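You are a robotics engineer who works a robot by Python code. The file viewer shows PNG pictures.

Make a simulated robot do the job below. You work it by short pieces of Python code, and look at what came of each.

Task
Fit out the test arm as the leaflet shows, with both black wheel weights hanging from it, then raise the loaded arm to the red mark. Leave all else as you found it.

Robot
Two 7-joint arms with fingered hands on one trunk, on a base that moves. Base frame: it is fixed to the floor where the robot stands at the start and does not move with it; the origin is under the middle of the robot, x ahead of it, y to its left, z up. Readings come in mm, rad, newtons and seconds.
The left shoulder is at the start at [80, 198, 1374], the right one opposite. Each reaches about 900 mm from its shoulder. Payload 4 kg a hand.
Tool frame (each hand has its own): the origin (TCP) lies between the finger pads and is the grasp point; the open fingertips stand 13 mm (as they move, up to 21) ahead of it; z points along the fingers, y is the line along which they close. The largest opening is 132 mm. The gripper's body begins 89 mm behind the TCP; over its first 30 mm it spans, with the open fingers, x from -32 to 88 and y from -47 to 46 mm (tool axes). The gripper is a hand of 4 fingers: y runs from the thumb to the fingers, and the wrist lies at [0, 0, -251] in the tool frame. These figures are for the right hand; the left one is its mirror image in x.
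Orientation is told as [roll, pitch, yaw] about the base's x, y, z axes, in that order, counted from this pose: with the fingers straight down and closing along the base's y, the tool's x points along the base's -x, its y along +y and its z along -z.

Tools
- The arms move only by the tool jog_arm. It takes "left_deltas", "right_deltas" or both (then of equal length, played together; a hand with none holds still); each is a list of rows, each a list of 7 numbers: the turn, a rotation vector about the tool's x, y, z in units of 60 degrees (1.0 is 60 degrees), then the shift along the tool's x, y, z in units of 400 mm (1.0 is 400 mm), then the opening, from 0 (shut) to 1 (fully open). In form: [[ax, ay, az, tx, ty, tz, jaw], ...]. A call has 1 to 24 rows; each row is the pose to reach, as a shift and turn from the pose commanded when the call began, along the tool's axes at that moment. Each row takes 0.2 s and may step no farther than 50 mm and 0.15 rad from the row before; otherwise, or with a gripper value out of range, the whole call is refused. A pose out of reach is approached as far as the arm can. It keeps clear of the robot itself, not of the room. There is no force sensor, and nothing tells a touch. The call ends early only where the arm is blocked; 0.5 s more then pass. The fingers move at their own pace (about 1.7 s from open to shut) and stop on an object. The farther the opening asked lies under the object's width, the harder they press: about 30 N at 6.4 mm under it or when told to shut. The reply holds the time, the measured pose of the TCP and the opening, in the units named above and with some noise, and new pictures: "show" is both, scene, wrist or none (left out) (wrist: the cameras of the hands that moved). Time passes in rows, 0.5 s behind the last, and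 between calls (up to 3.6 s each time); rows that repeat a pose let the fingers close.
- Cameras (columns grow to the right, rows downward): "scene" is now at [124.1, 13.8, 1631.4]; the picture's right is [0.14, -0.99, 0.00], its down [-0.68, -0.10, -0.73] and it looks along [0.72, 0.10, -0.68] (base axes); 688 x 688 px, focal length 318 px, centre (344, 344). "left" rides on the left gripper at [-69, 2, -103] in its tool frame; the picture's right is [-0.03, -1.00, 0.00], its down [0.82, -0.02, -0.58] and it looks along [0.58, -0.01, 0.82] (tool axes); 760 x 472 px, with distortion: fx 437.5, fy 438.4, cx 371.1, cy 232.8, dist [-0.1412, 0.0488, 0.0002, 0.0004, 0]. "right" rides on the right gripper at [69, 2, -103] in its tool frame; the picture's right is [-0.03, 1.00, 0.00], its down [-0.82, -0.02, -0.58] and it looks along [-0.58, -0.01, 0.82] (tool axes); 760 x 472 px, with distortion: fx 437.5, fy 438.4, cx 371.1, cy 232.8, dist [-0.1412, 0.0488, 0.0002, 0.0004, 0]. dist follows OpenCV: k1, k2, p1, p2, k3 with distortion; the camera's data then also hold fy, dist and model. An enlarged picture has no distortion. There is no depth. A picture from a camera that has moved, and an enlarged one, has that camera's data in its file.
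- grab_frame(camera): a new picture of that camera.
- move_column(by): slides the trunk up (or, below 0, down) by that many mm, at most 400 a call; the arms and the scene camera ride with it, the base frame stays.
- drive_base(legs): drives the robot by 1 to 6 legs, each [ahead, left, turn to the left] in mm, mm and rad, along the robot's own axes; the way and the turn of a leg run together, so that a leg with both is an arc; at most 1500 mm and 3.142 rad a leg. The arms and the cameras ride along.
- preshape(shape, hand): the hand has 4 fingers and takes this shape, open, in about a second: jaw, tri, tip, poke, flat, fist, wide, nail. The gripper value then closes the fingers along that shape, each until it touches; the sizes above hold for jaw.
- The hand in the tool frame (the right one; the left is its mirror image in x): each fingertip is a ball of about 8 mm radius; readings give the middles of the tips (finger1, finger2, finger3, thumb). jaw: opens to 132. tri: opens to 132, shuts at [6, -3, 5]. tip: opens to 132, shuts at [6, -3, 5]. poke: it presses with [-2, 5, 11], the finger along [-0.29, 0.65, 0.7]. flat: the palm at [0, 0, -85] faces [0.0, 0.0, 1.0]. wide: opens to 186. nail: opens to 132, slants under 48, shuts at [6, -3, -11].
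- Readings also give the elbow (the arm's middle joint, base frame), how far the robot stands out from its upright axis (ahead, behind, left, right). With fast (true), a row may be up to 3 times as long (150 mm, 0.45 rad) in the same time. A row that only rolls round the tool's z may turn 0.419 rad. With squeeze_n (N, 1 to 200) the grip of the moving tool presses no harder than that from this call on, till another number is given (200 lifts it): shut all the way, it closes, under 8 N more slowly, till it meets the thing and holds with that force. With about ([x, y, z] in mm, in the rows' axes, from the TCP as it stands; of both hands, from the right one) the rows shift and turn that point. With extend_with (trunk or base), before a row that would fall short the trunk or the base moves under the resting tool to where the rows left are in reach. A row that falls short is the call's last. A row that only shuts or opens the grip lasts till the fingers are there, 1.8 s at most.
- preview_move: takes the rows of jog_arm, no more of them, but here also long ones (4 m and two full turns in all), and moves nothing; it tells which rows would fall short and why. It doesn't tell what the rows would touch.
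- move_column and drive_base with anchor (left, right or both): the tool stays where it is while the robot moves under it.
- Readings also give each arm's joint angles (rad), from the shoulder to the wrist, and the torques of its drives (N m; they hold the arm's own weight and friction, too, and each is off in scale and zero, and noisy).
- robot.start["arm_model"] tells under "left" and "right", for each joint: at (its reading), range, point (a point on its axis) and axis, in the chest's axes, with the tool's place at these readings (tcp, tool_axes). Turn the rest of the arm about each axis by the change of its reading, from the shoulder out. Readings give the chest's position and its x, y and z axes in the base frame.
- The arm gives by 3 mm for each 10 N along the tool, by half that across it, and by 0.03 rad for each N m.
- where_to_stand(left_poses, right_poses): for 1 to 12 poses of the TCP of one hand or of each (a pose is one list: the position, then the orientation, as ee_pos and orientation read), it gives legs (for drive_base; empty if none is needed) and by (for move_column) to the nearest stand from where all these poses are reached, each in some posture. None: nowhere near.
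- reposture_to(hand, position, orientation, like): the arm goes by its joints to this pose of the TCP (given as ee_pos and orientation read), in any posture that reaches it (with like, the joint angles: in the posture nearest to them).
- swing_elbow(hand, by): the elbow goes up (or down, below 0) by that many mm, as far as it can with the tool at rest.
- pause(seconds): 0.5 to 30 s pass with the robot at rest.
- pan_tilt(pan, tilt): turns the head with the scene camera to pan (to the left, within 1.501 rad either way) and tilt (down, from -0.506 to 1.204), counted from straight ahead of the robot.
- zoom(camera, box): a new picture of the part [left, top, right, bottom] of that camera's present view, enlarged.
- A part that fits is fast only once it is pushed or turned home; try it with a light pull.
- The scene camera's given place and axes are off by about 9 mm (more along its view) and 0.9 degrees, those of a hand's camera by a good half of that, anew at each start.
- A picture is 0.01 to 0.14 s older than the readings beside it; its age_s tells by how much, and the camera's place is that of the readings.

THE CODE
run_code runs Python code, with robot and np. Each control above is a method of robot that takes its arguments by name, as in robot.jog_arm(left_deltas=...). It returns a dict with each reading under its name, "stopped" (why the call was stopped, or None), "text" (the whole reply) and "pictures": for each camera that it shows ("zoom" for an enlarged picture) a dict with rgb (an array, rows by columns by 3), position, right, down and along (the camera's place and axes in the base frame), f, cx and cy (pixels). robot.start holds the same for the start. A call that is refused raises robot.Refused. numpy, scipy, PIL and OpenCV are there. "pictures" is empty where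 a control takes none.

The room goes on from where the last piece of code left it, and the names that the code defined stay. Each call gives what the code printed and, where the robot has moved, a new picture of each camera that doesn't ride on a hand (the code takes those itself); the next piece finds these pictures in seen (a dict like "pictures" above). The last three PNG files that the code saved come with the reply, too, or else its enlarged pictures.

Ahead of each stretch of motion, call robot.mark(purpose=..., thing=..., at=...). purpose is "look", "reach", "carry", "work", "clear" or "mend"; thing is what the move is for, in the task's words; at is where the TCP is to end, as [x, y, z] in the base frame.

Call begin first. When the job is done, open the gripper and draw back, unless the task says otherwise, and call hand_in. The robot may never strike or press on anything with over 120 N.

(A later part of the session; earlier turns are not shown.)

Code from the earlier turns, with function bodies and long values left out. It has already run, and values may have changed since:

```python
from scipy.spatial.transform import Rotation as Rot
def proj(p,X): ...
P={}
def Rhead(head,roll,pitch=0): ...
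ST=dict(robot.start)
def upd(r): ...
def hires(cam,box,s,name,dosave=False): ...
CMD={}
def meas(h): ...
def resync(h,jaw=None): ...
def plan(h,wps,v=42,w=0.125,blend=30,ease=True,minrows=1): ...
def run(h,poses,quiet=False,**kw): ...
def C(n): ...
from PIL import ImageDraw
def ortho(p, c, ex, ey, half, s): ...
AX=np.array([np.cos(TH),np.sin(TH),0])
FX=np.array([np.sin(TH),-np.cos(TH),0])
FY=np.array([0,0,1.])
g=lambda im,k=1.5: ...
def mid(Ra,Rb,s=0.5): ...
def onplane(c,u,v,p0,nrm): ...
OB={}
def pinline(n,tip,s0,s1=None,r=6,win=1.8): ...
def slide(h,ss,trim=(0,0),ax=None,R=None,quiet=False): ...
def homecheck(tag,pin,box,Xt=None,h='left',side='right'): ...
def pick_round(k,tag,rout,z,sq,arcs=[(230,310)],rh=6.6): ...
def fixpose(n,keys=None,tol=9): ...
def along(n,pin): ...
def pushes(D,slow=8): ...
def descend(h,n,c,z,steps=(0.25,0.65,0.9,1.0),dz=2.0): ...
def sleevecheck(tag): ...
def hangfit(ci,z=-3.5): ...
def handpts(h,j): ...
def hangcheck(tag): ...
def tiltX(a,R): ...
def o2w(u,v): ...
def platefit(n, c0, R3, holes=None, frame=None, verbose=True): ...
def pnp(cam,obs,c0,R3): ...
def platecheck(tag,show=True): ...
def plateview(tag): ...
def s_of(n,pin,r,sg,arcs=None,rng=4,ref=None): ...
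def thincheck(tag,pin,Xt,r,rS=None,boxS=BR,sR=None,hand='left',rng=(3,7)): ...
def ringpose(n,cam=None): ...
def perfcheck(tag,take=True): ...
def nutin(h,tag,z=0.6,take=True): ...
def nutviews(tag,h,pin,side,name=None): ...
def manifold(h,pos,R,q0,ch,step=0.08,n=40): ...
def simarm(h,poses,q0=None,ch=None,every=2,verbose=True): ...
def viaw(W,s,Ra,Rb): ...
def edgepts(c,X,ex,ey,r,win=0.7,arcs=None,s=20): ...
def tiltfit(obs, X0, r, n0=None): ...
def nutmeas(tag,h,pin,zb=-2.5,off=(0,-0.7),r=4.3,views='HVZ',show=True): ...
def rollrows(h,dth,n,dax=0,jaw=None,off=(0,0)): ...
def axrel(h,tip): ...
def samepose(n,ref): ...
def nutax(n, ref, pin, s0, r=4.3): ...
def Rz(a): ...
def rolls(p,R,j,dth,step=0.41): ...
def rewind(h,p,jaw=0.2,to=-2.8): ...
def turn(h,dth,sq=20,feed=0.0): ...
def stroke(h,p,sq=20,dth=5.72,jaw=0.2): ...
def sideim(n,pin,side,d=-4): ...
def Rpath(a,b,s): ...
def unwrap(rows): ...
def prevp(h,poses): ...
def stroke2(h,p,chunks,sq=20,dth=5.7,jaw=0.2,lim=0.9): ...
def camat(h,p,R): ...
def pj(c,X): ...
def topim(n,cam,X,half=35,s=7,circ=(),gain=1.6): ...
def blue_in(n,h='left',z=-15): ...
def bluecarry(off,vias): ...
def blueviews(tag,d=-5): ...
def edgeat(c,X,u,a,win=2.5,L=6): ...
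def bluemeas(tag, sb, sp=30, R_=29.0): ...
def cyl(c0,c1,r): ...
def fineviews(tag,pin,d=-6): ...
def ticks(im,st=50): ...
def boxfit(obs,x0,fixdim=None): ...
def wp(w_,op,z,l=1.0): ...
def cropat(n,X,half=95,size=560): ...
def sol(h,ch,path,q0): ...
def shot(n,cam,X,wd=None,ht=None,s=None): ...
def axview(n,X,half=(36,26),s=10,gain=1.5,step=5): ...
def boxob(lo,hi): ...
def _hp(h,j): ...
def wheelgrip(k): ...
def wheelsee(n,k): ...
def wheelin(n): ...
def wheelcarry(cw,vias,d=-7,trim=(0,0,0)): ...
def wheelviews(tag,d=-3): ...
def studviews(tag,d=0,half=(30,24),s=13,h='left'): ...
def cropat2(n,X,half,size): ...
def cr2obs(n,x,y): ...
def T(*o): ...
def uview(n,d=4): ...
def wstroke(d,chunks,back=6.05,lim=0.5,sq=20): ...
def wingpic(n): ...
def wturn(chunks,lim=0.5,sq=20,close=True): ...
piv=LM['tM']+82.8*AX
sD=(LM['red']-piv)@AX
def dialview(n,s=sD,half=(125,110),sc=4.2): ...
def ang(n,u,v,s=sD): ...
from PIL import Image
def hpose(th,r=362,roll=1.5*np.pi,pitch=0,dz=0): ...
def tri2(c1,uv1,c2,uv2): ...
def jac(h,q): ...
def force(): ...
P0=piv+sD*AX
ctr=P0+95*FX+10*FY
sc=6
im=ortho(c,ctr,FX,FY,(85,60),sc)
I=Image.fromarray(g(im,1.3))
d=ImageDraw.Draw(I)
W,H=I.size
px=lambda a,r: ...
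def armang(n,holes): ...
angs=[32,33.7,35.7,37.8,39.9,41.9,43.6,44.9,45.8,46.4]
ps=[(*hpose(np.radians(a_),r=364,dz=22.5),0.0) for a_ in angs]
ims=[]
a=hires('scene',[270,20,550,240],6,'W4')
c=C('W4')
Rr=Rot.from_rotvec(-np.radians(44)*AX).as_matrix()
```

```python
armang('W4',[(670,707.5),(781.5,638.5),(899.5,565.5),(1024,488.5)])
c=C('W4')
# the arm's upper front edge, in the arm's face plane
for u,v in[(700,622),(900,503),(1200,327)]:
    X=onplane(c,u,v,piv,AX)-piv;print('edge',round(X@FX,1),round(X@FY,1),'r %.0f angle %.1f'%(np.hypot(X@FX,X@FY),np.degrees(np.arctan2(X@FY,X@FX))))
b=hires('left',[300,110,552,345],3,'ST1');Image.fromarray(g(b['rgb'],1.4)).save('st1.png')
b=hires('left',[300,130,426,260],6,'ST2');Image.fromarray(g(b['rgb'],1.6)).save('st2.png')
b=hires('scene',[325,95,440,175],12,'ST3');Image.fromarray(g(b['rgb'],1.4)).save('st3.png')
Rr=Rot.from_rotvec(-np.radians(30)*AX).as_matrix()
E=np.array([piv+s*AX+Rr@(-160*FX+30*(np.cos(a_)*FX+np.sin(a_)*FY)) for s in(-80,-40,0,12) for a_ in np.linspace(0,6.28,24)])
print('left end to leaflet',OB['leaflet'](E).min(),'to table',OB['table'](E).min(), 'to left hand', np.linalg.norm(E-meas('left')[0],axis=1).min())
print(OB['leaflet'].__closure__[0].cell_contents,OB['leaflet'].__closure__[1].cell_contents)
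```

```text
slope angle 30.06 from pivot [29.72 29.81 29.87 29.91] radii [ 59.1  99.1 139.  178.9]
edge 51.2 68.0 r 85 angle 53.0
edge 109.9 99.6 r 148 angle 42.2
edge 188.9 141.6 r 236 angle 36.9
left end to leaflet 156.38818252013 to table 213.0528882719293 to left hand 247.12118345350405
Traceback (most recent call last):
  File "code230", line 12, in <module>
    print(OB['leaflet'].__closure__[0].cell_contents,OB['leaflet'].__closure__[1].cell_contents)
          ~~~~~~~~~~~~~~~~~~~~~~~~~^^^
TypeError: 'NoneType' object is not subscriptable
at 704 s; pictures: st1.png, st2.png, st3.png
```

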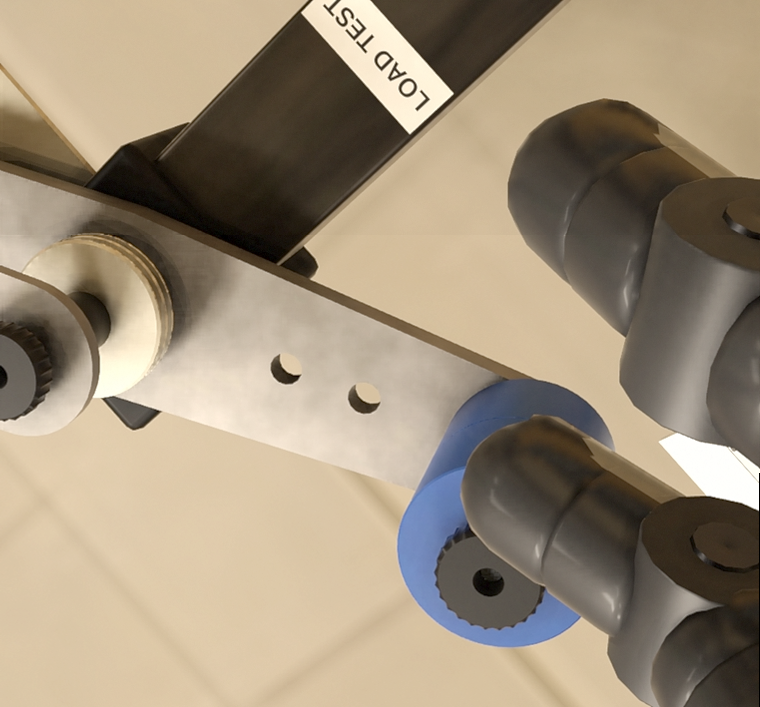

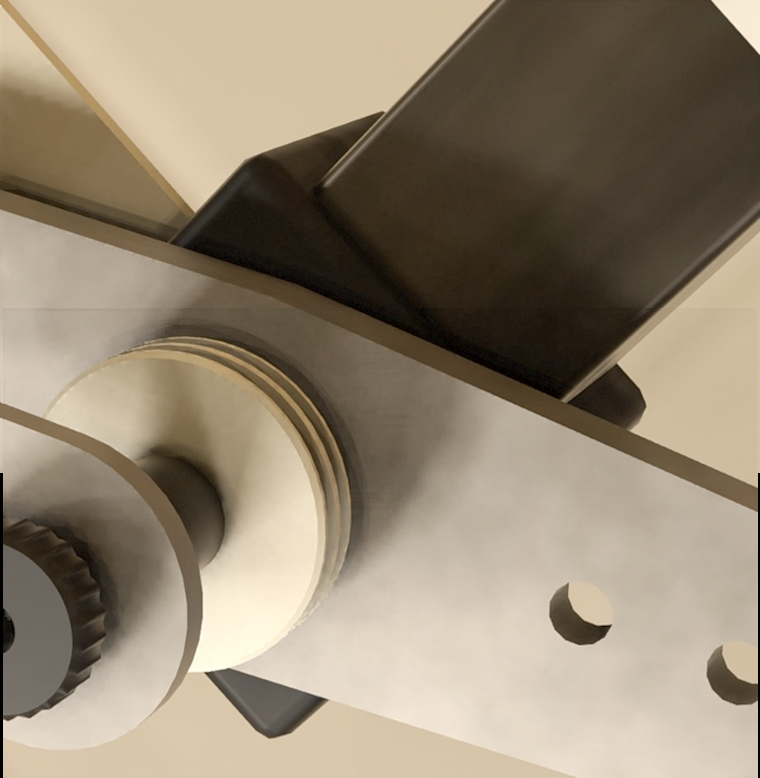

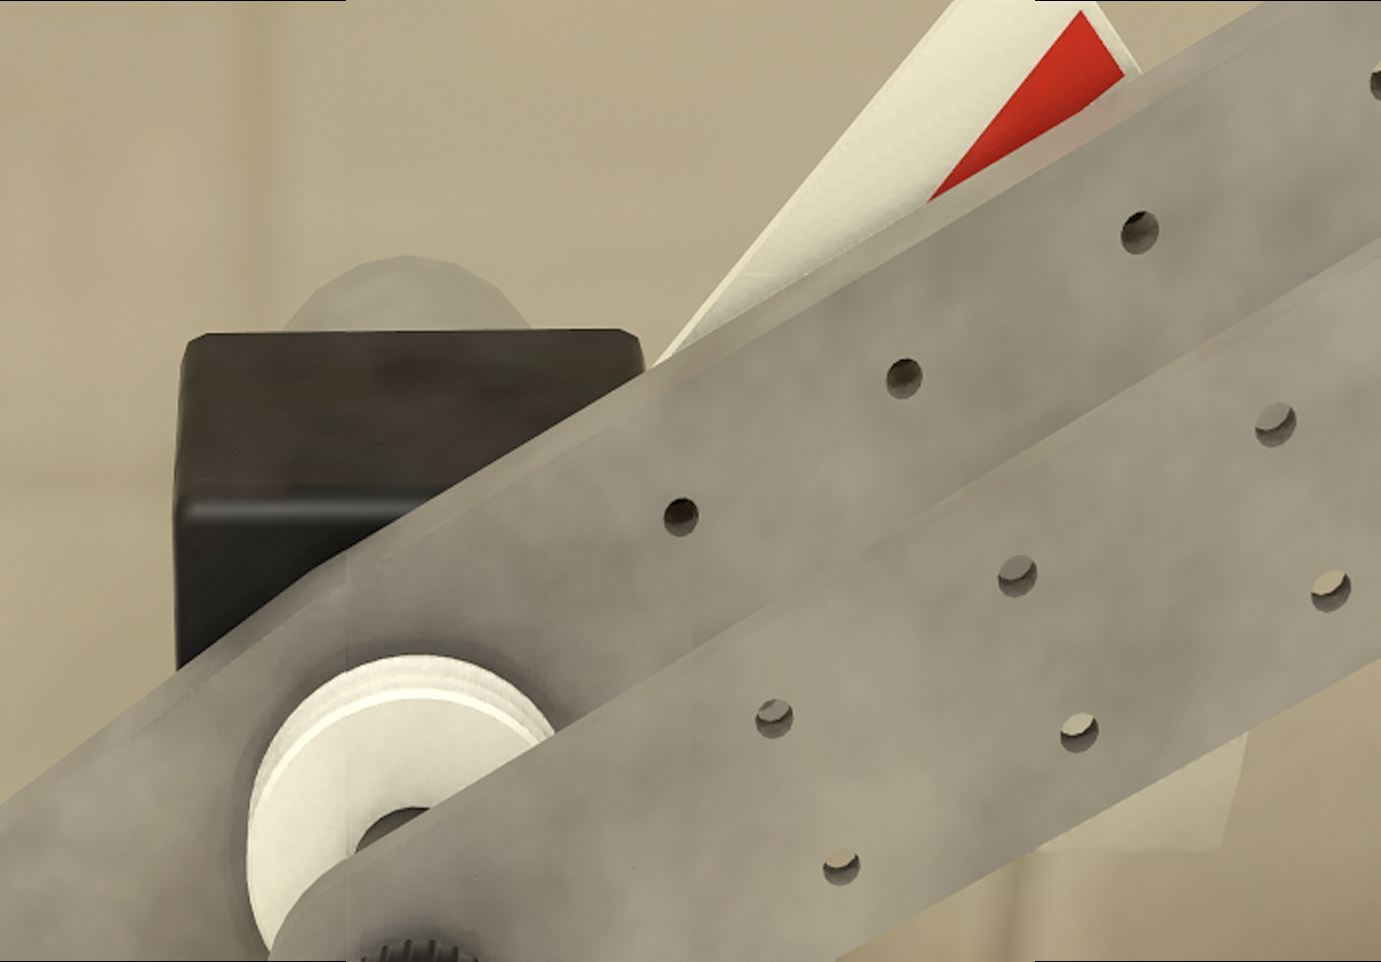

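```python
pc,Rc,_=CMD['right']
pe,Re=hpose(np.radians(30.1),r=362,dz=25)
robot.mark(purpose='clear',thing='red handle of the test arm',at=[float(x) for x in pe.round()])
ps=[(pc*(1-s)+pe*s,mid(Rc,Re,s),0.0) for s in(0.25,0.55,0.85,1.0)]
run('right',ps)
print(ST['right_fingertips'],ST['right_joint torques'],force(),ST['chest position'])
pr=robot.grab_frame(camera='right')['pictures']['right'];pr['cam']='right';P['HR6']=pr
Image.fromarray(g(pr['rgb'],1.1)).save('hr6.png')
a=hires('scene',[270,20,550,240],6,'W5');Image.fromarray(g(a['rgb'],1.1)).save('w5.png')
```

```text
right t=705.2 pos [ 958.6   81.6 1222.3] ori [-1.58  0.54  1.54] grip 0.0 | meas-cmd [-2.2   4.52 10.53] mrad [-11.8   -5.94  -7.15] q [ 0.26  0.74  1.06  0.43  0.59 -0.81  2.52]
[[18.0, 10.6, 5.8], [-18.3, 11.0, 4.6], [-18.5, 2.1, 2.5], [18.1, 5.4, -2.2]] [-1.67, 26.71, 19.01, 10.17, 0.52, 1.56, 0.08] [12.5 -2.8  7.7] [115.2, 423.4, 1109.9]
at 705 s; pictures: scene, hr6.png, w5.png
```

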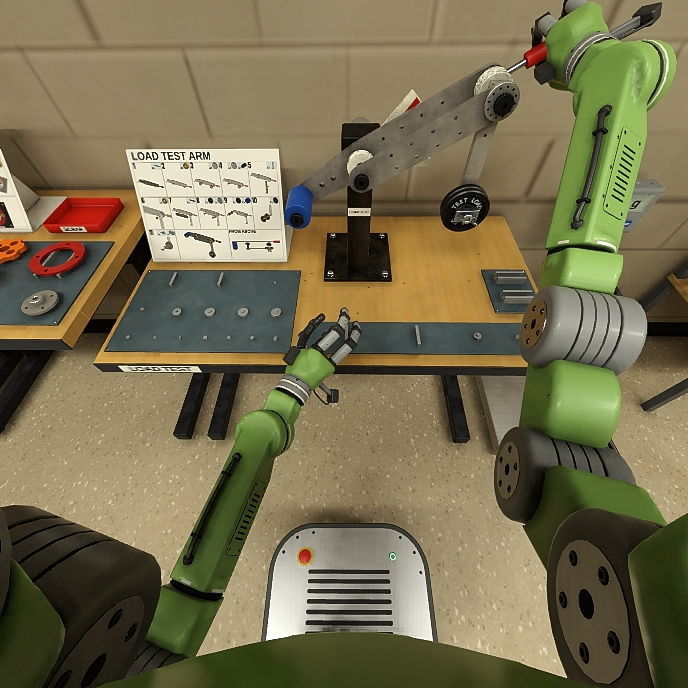

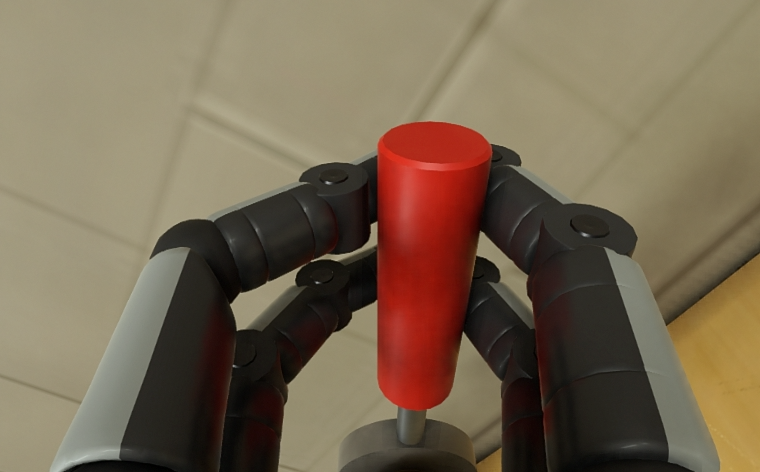

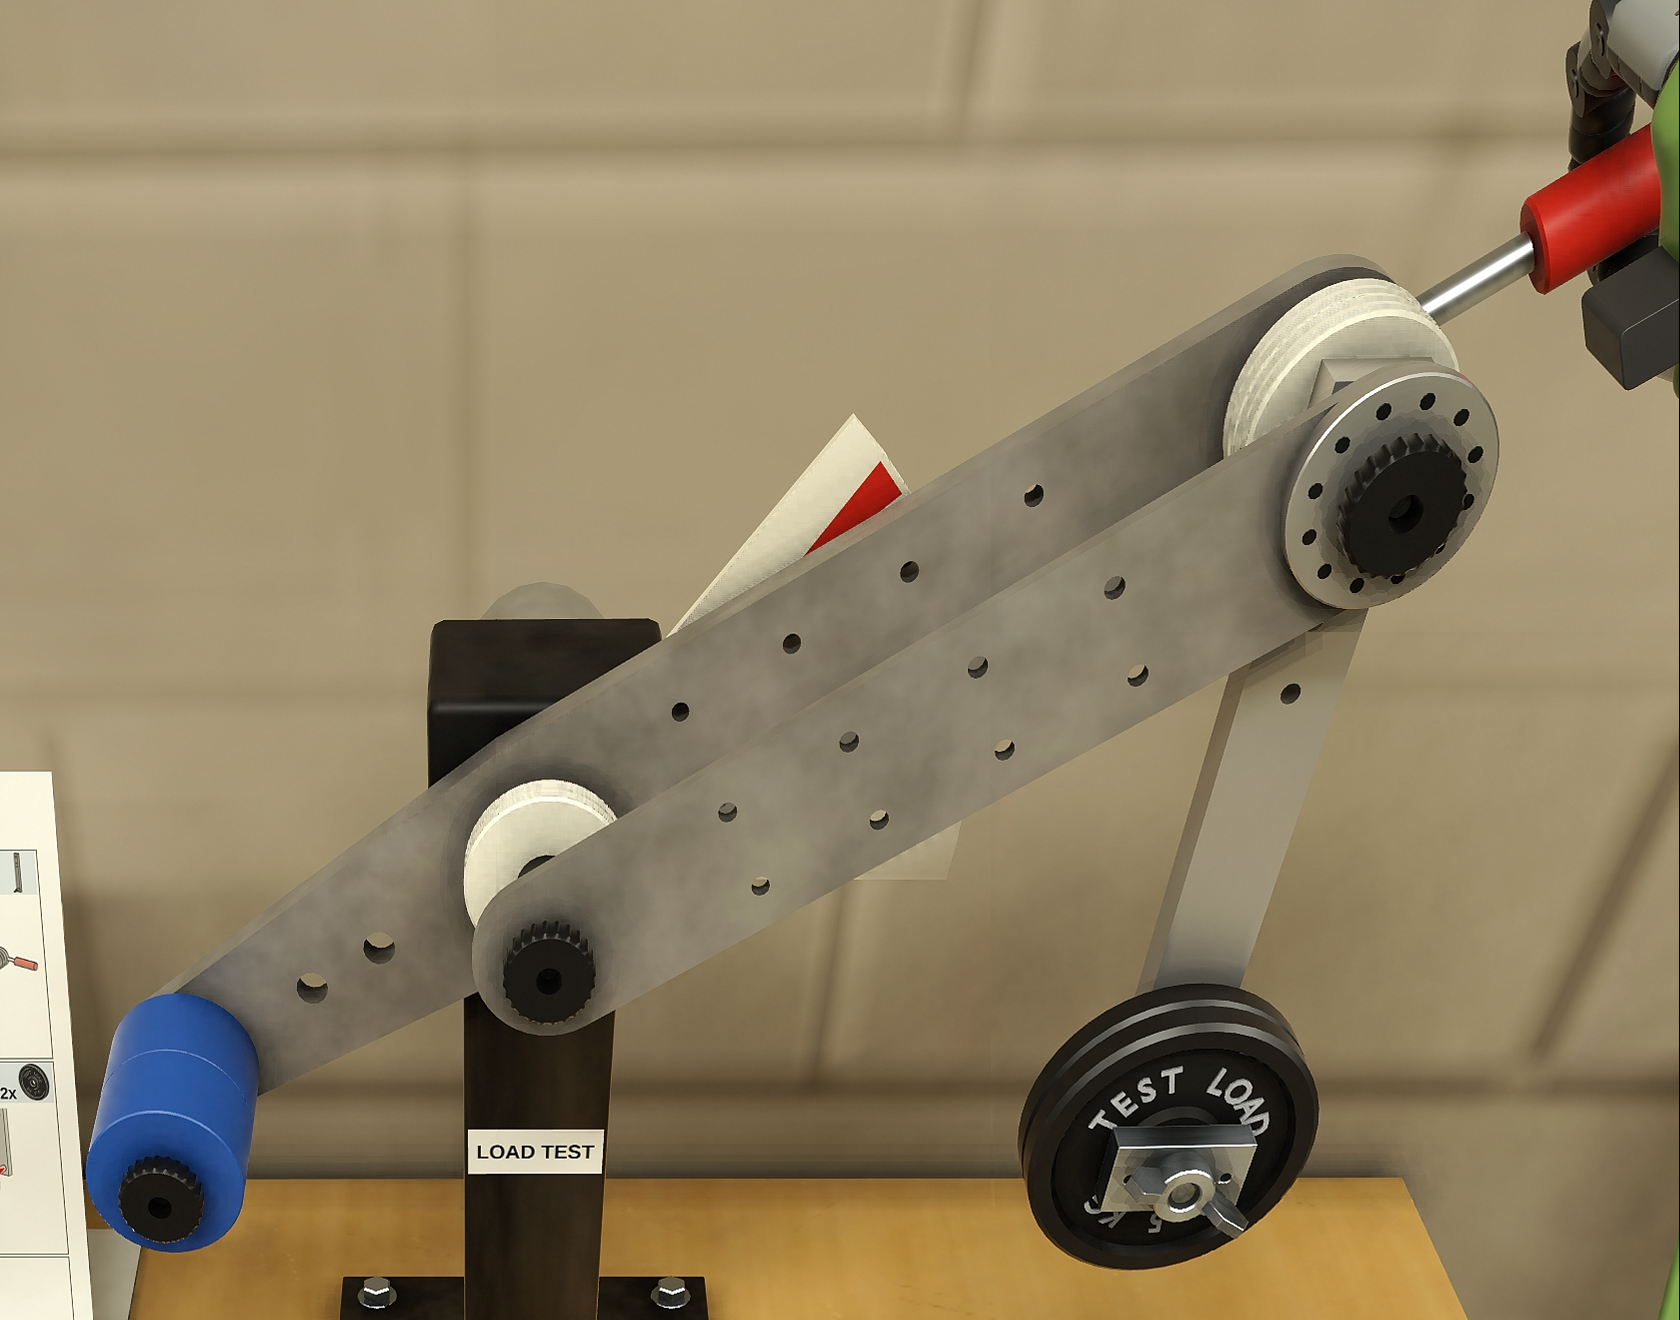

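```python
armang('W5',[(680.5,712),(791.5,643.5),(909,571.5),(1033.5,495)])
resync('right');pc,Rc,_=CMD['right']
pe,Re=hpose(np.radians(30.0),r=362,dz=20)
ps=[(pc*(1-s)+pe*s,mid(Rc,Re,s),j) for s,j in((0.3,0.1),(0.65,0.22),(1.0,0.34),(1.0,0.5))]
run('right',ps,squeeze_n=200)
print(ST['right_fingertips'],ST['right_joint torques'],force(),ST['chest position'])
pr=robot.grab_frame(camera='right')['pictures']['right'];pr['cam']='right';P['HR7']=pr
Image.fromarray(g(pr['rgb'],1.1)).save('hr7.png')
a=hires('scene',[270,20,550,240],6,'W6');Image.fromarray(g(a['rgb'],1.1)).save('w6.png')
```

```text
slope angle 30.18 from pivot [29.63 29.86 29.92 29.97] radii [ 59.2  99.1 139.  179. ]
right t=707.1 pos [ 953.7   75.1 1204. ] ori [-1.55  0.52  1.56] grip 65.7 | meas-cmd [-2.09 -1.75 -7.22] mrad [ 1.86 18.86 -2.68] q [ 0.27  0.71  1.08  0.44  0.61 -0.83  2.52]
[[18.2, 41.4, 4.7], [-18.2, 40.5, 4.5], [-18.8, -40.3, 5.2], [18.5, -41.5, 4.6]] [-1.92, 23.62, 15.61, 7.78, 0.41, 0.88, 0.13] [17.4 -3.5  4. ] [114.9, 423.1, 1109.5]
at 707 s; pictures: scene, hr7.png, w6.png
```

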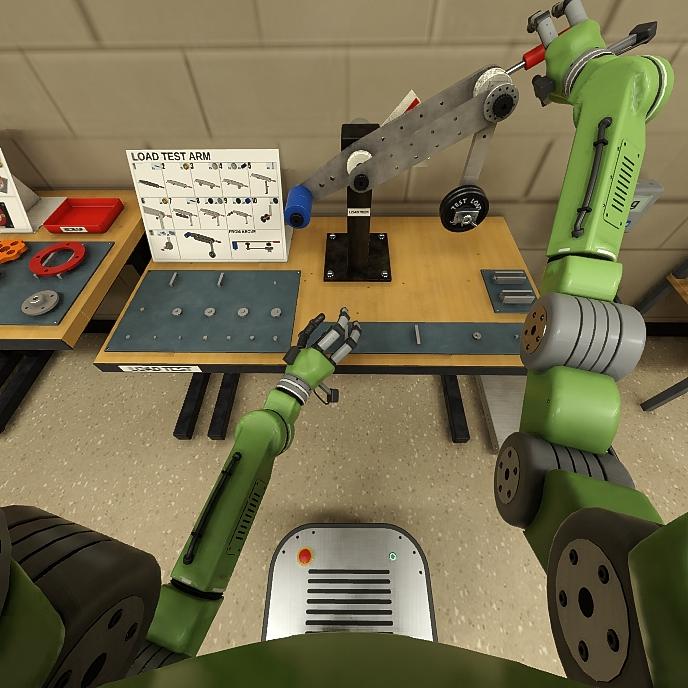

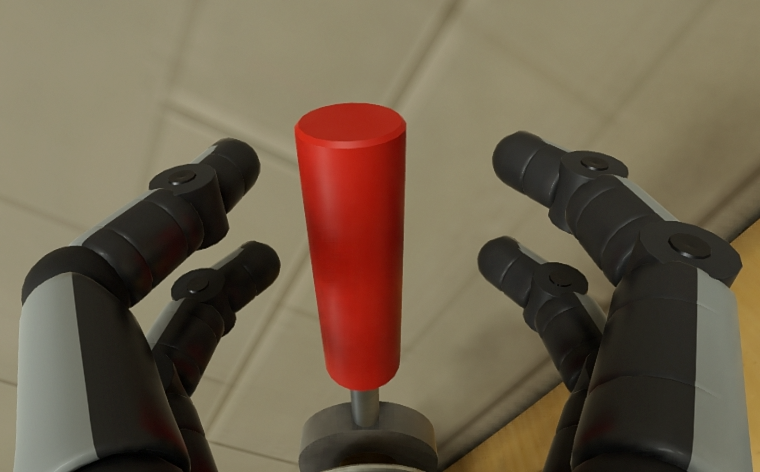

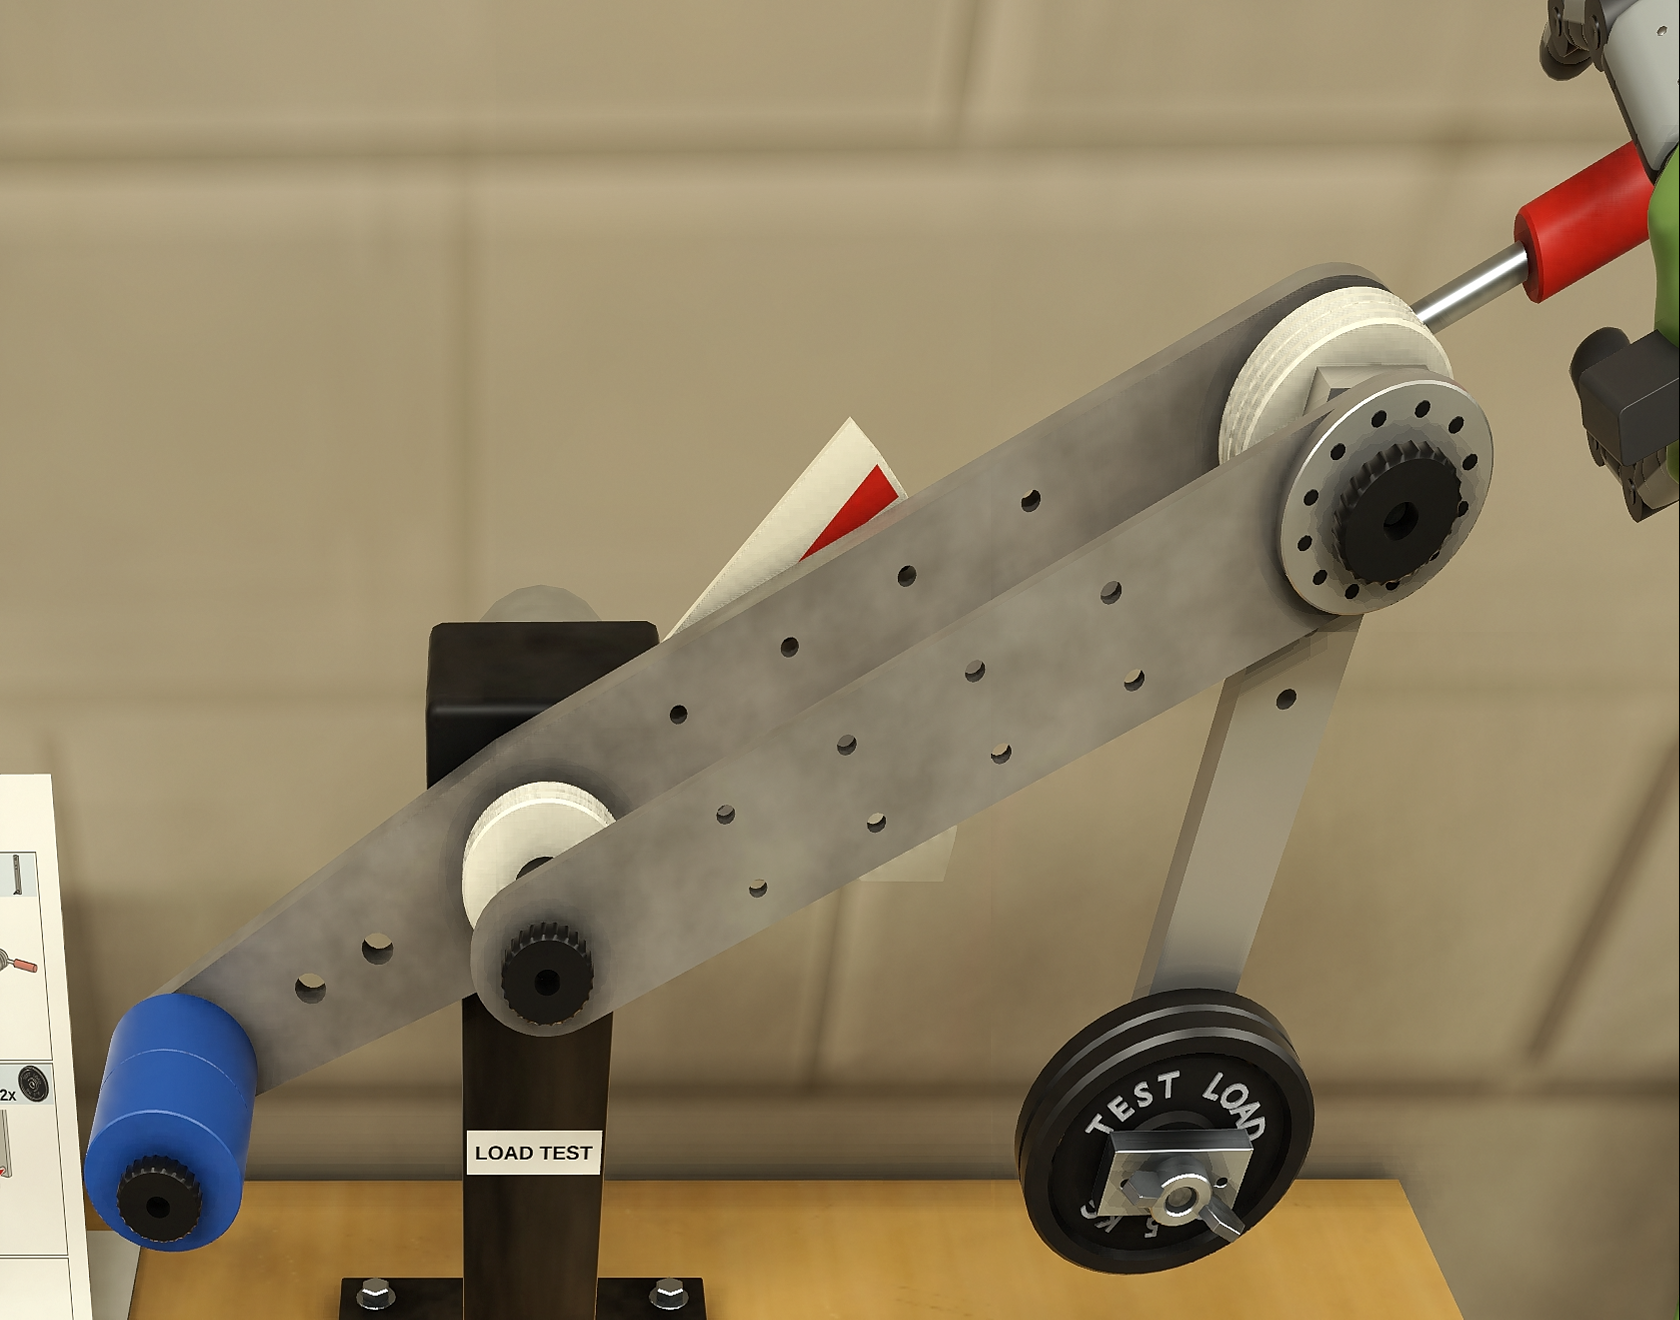

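```python
armang('W6',[(678.5,714),(789.5,647),(907,575.5),(1031,500)])
resync('right');pc,Rc,_=CMD['right']
pf=np.array([760,-20,1080.]);Rf=Rhead(0.1,1.5*np.pi-0.75,0.1)
poses=plan('right',[(pc-105*AX,Rc,0.8),(pf,Rf,1.0)],blend=35)
simarm('right',poses)
robot.mark(purpose='clear',thing='red handle of the test arm',at=[float(x) for x in pf])
if prevp('right',poses): run('right',poses)
upd(robot.pause(seconds=4))
a=hires('scene',[270,20,570,240],6,'W7');Image.fromarray(g(a['rgb'],1.1)).save('w7.png')
```

```text
slope angle 29.84 from pivot [29.48 29.54 29.63 29.69] radii [ 59.3  99.2 139.2 179.2]
0 [ 934.   75. 1204.] [ 0.29  0.61  1.15  0.5   0.62 -0.88  2.55] e 0.0 m 0.45 rear [ 170. -225. -137.] elb [ 436.  153. 1040.]
2 [ 855.   73. 1199.] [ 0.35  0.26  1.4   0.74  0.71 -1.07  2.62] e 0.0 m 0.25 rear [ 119. -213. -162.] elb [ 388.  155. 1000.]
4 [ 809.   34. 1148.] [ 0.5   0.08  1.4   0.92  0.97 -1.17  2.41] e 0.0 m 0.26 rear [  89. -204. -167.] elb [354. 137. 962.]
6 [ 770.   -9. 1094.] [ 0.66 -0.01  1.32  1.02  1.23 -1.28  2.18] e 0.0 m 0.34 rear [  76. -197. -168.] elb [326. 121. 933.]
7 [ 760.  -20. 1080.] [ 0.7  -0.02  1.29  1.04  1.29 -1.31  2.12] e 0.0 m 0.37 rear [  75. -196. -168.] elb [321. 117. 926.]
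8 rows; every row is in reach
right t=709.5 pos [ 760.2  -17.3 1079. ] ori [-1.43  0.74  1.77] grip 132.2 | meas-cmd [ 0.2  2.7 -1. ] mrad [-0.44  4.05  0.72] q [ 0.7  -0.08  1.44  0.9   1.3  -1.27  2.06]
at 714 s; pictures: scene, w7.png
```

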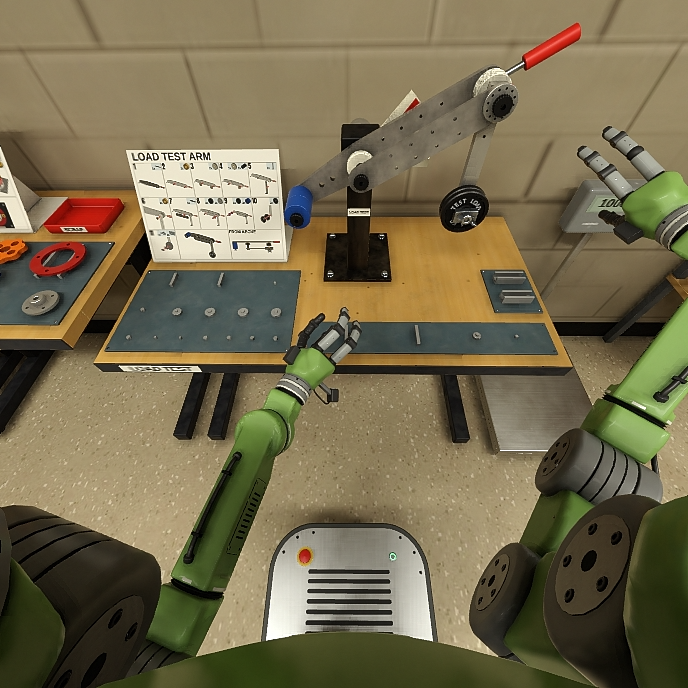

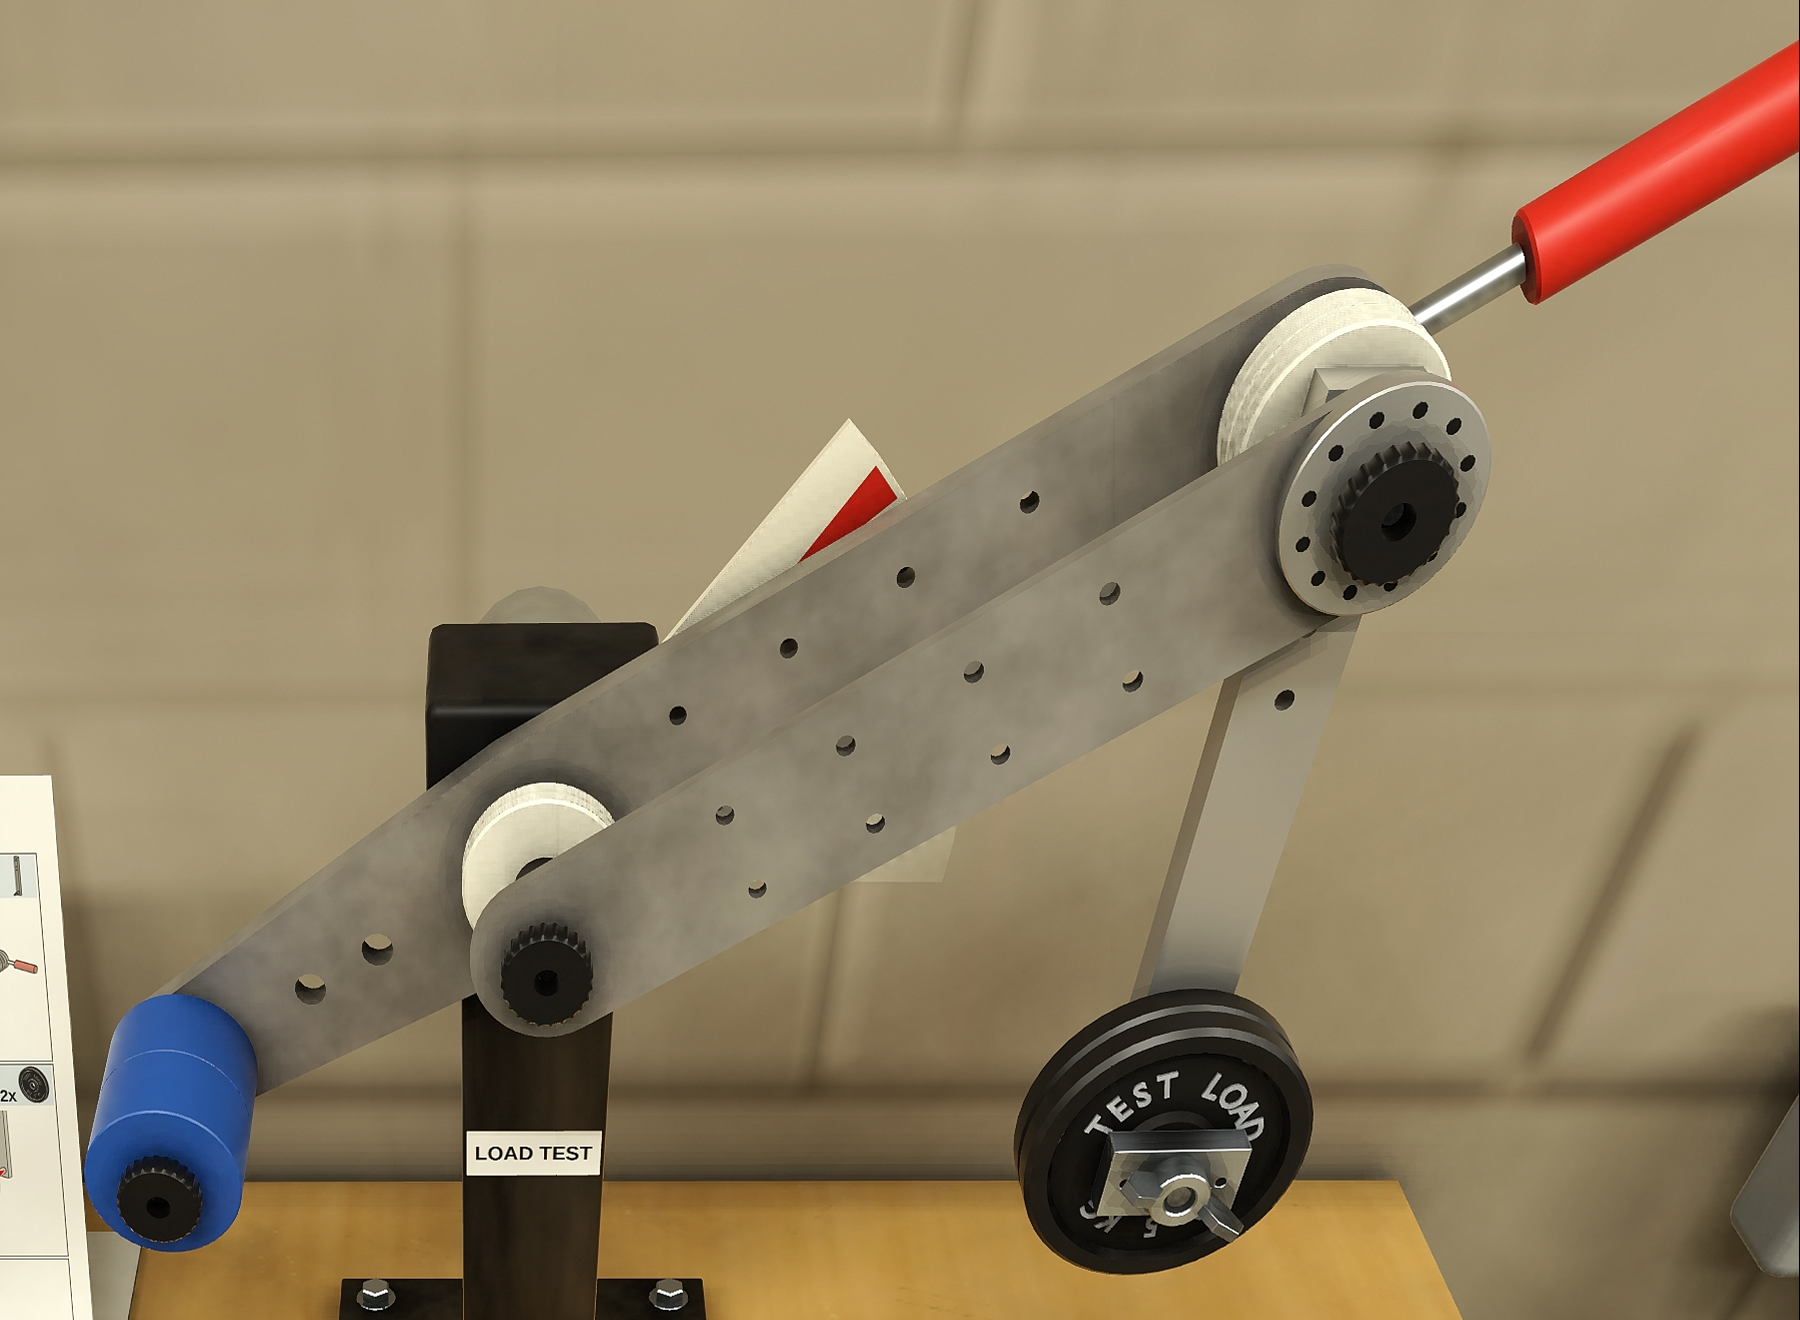

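```python
armang('W7',[(678,715),(788.5,648),(905.5,577),(1029.5,501.5)])
ims=[]
for h in('right','left'):
    pr=robot.grab_frame(camera=h)['pictures'][h];pr['cam']=h;P['H8'+h]=pr;ims.append(g(pr['rgb'],1.1))
Image.fromarray(np.hstack(ims)).save('hr8.png')
a=hires('scene',[90,195,600,385],3.4,'T8');Image.fromarray(g(a['rgb'],1.1)).save('t8.png')
Rr=Rot.from_rotvec(-np.radians(30)*AX).as_matrix();pR=piv+Rr@(260*FX)
w=shot('WF','scene',pR+[-75,0,-200]);Image.fromarray(g(w['rgb'],1.3)).save('wf.png')
```

```text
slope angle 29.83 from pivot [29.42 29.55 29.61 29.67] radii [ 59.3  99.2 139.1 179.1]
at 714 s; pictures: hr8.png, t8.png, wf.png
```

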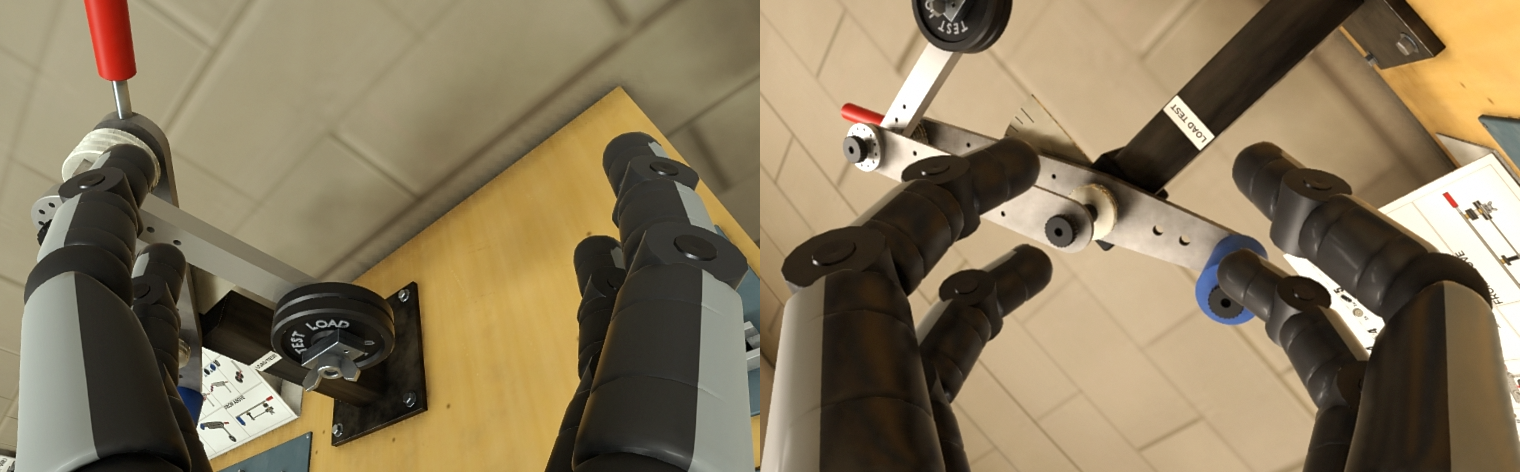

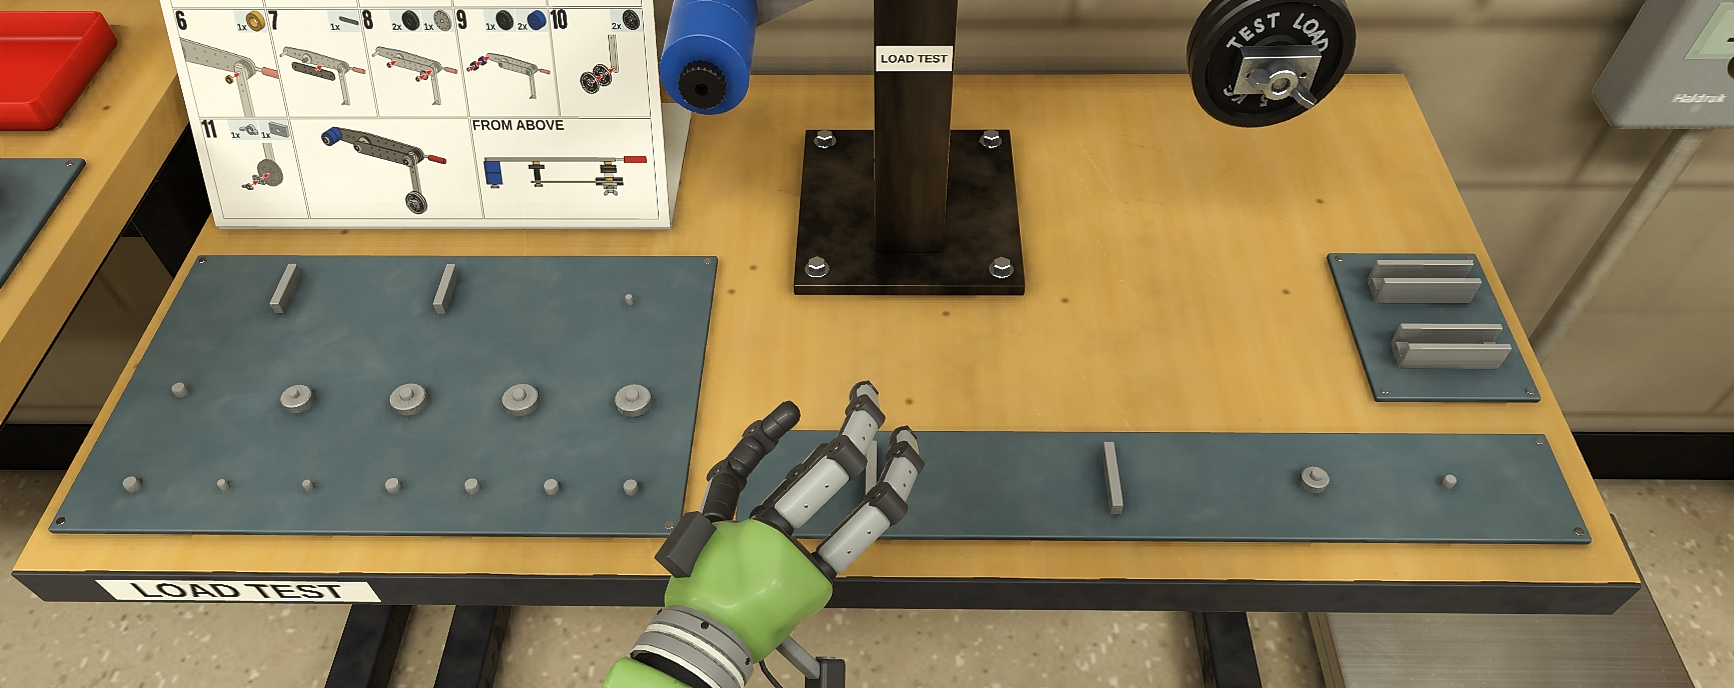

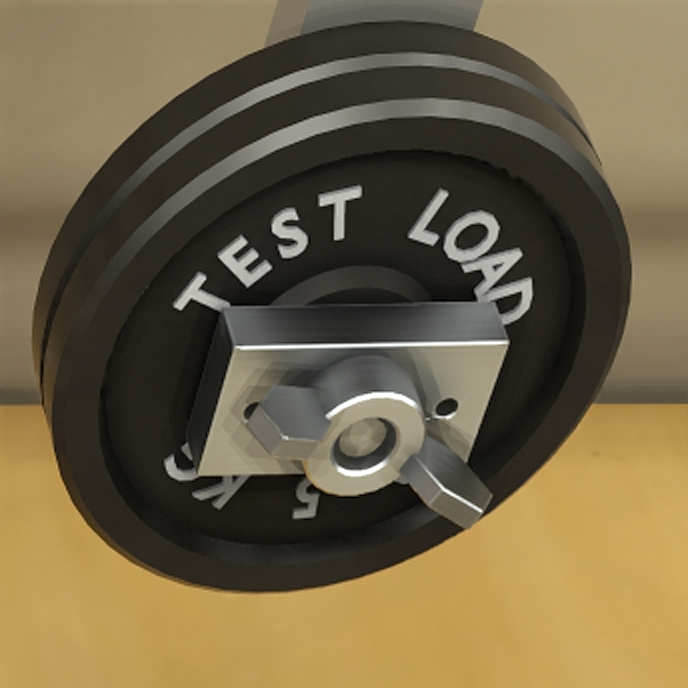

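Request:
hand_in()

```text
Handed in.
```

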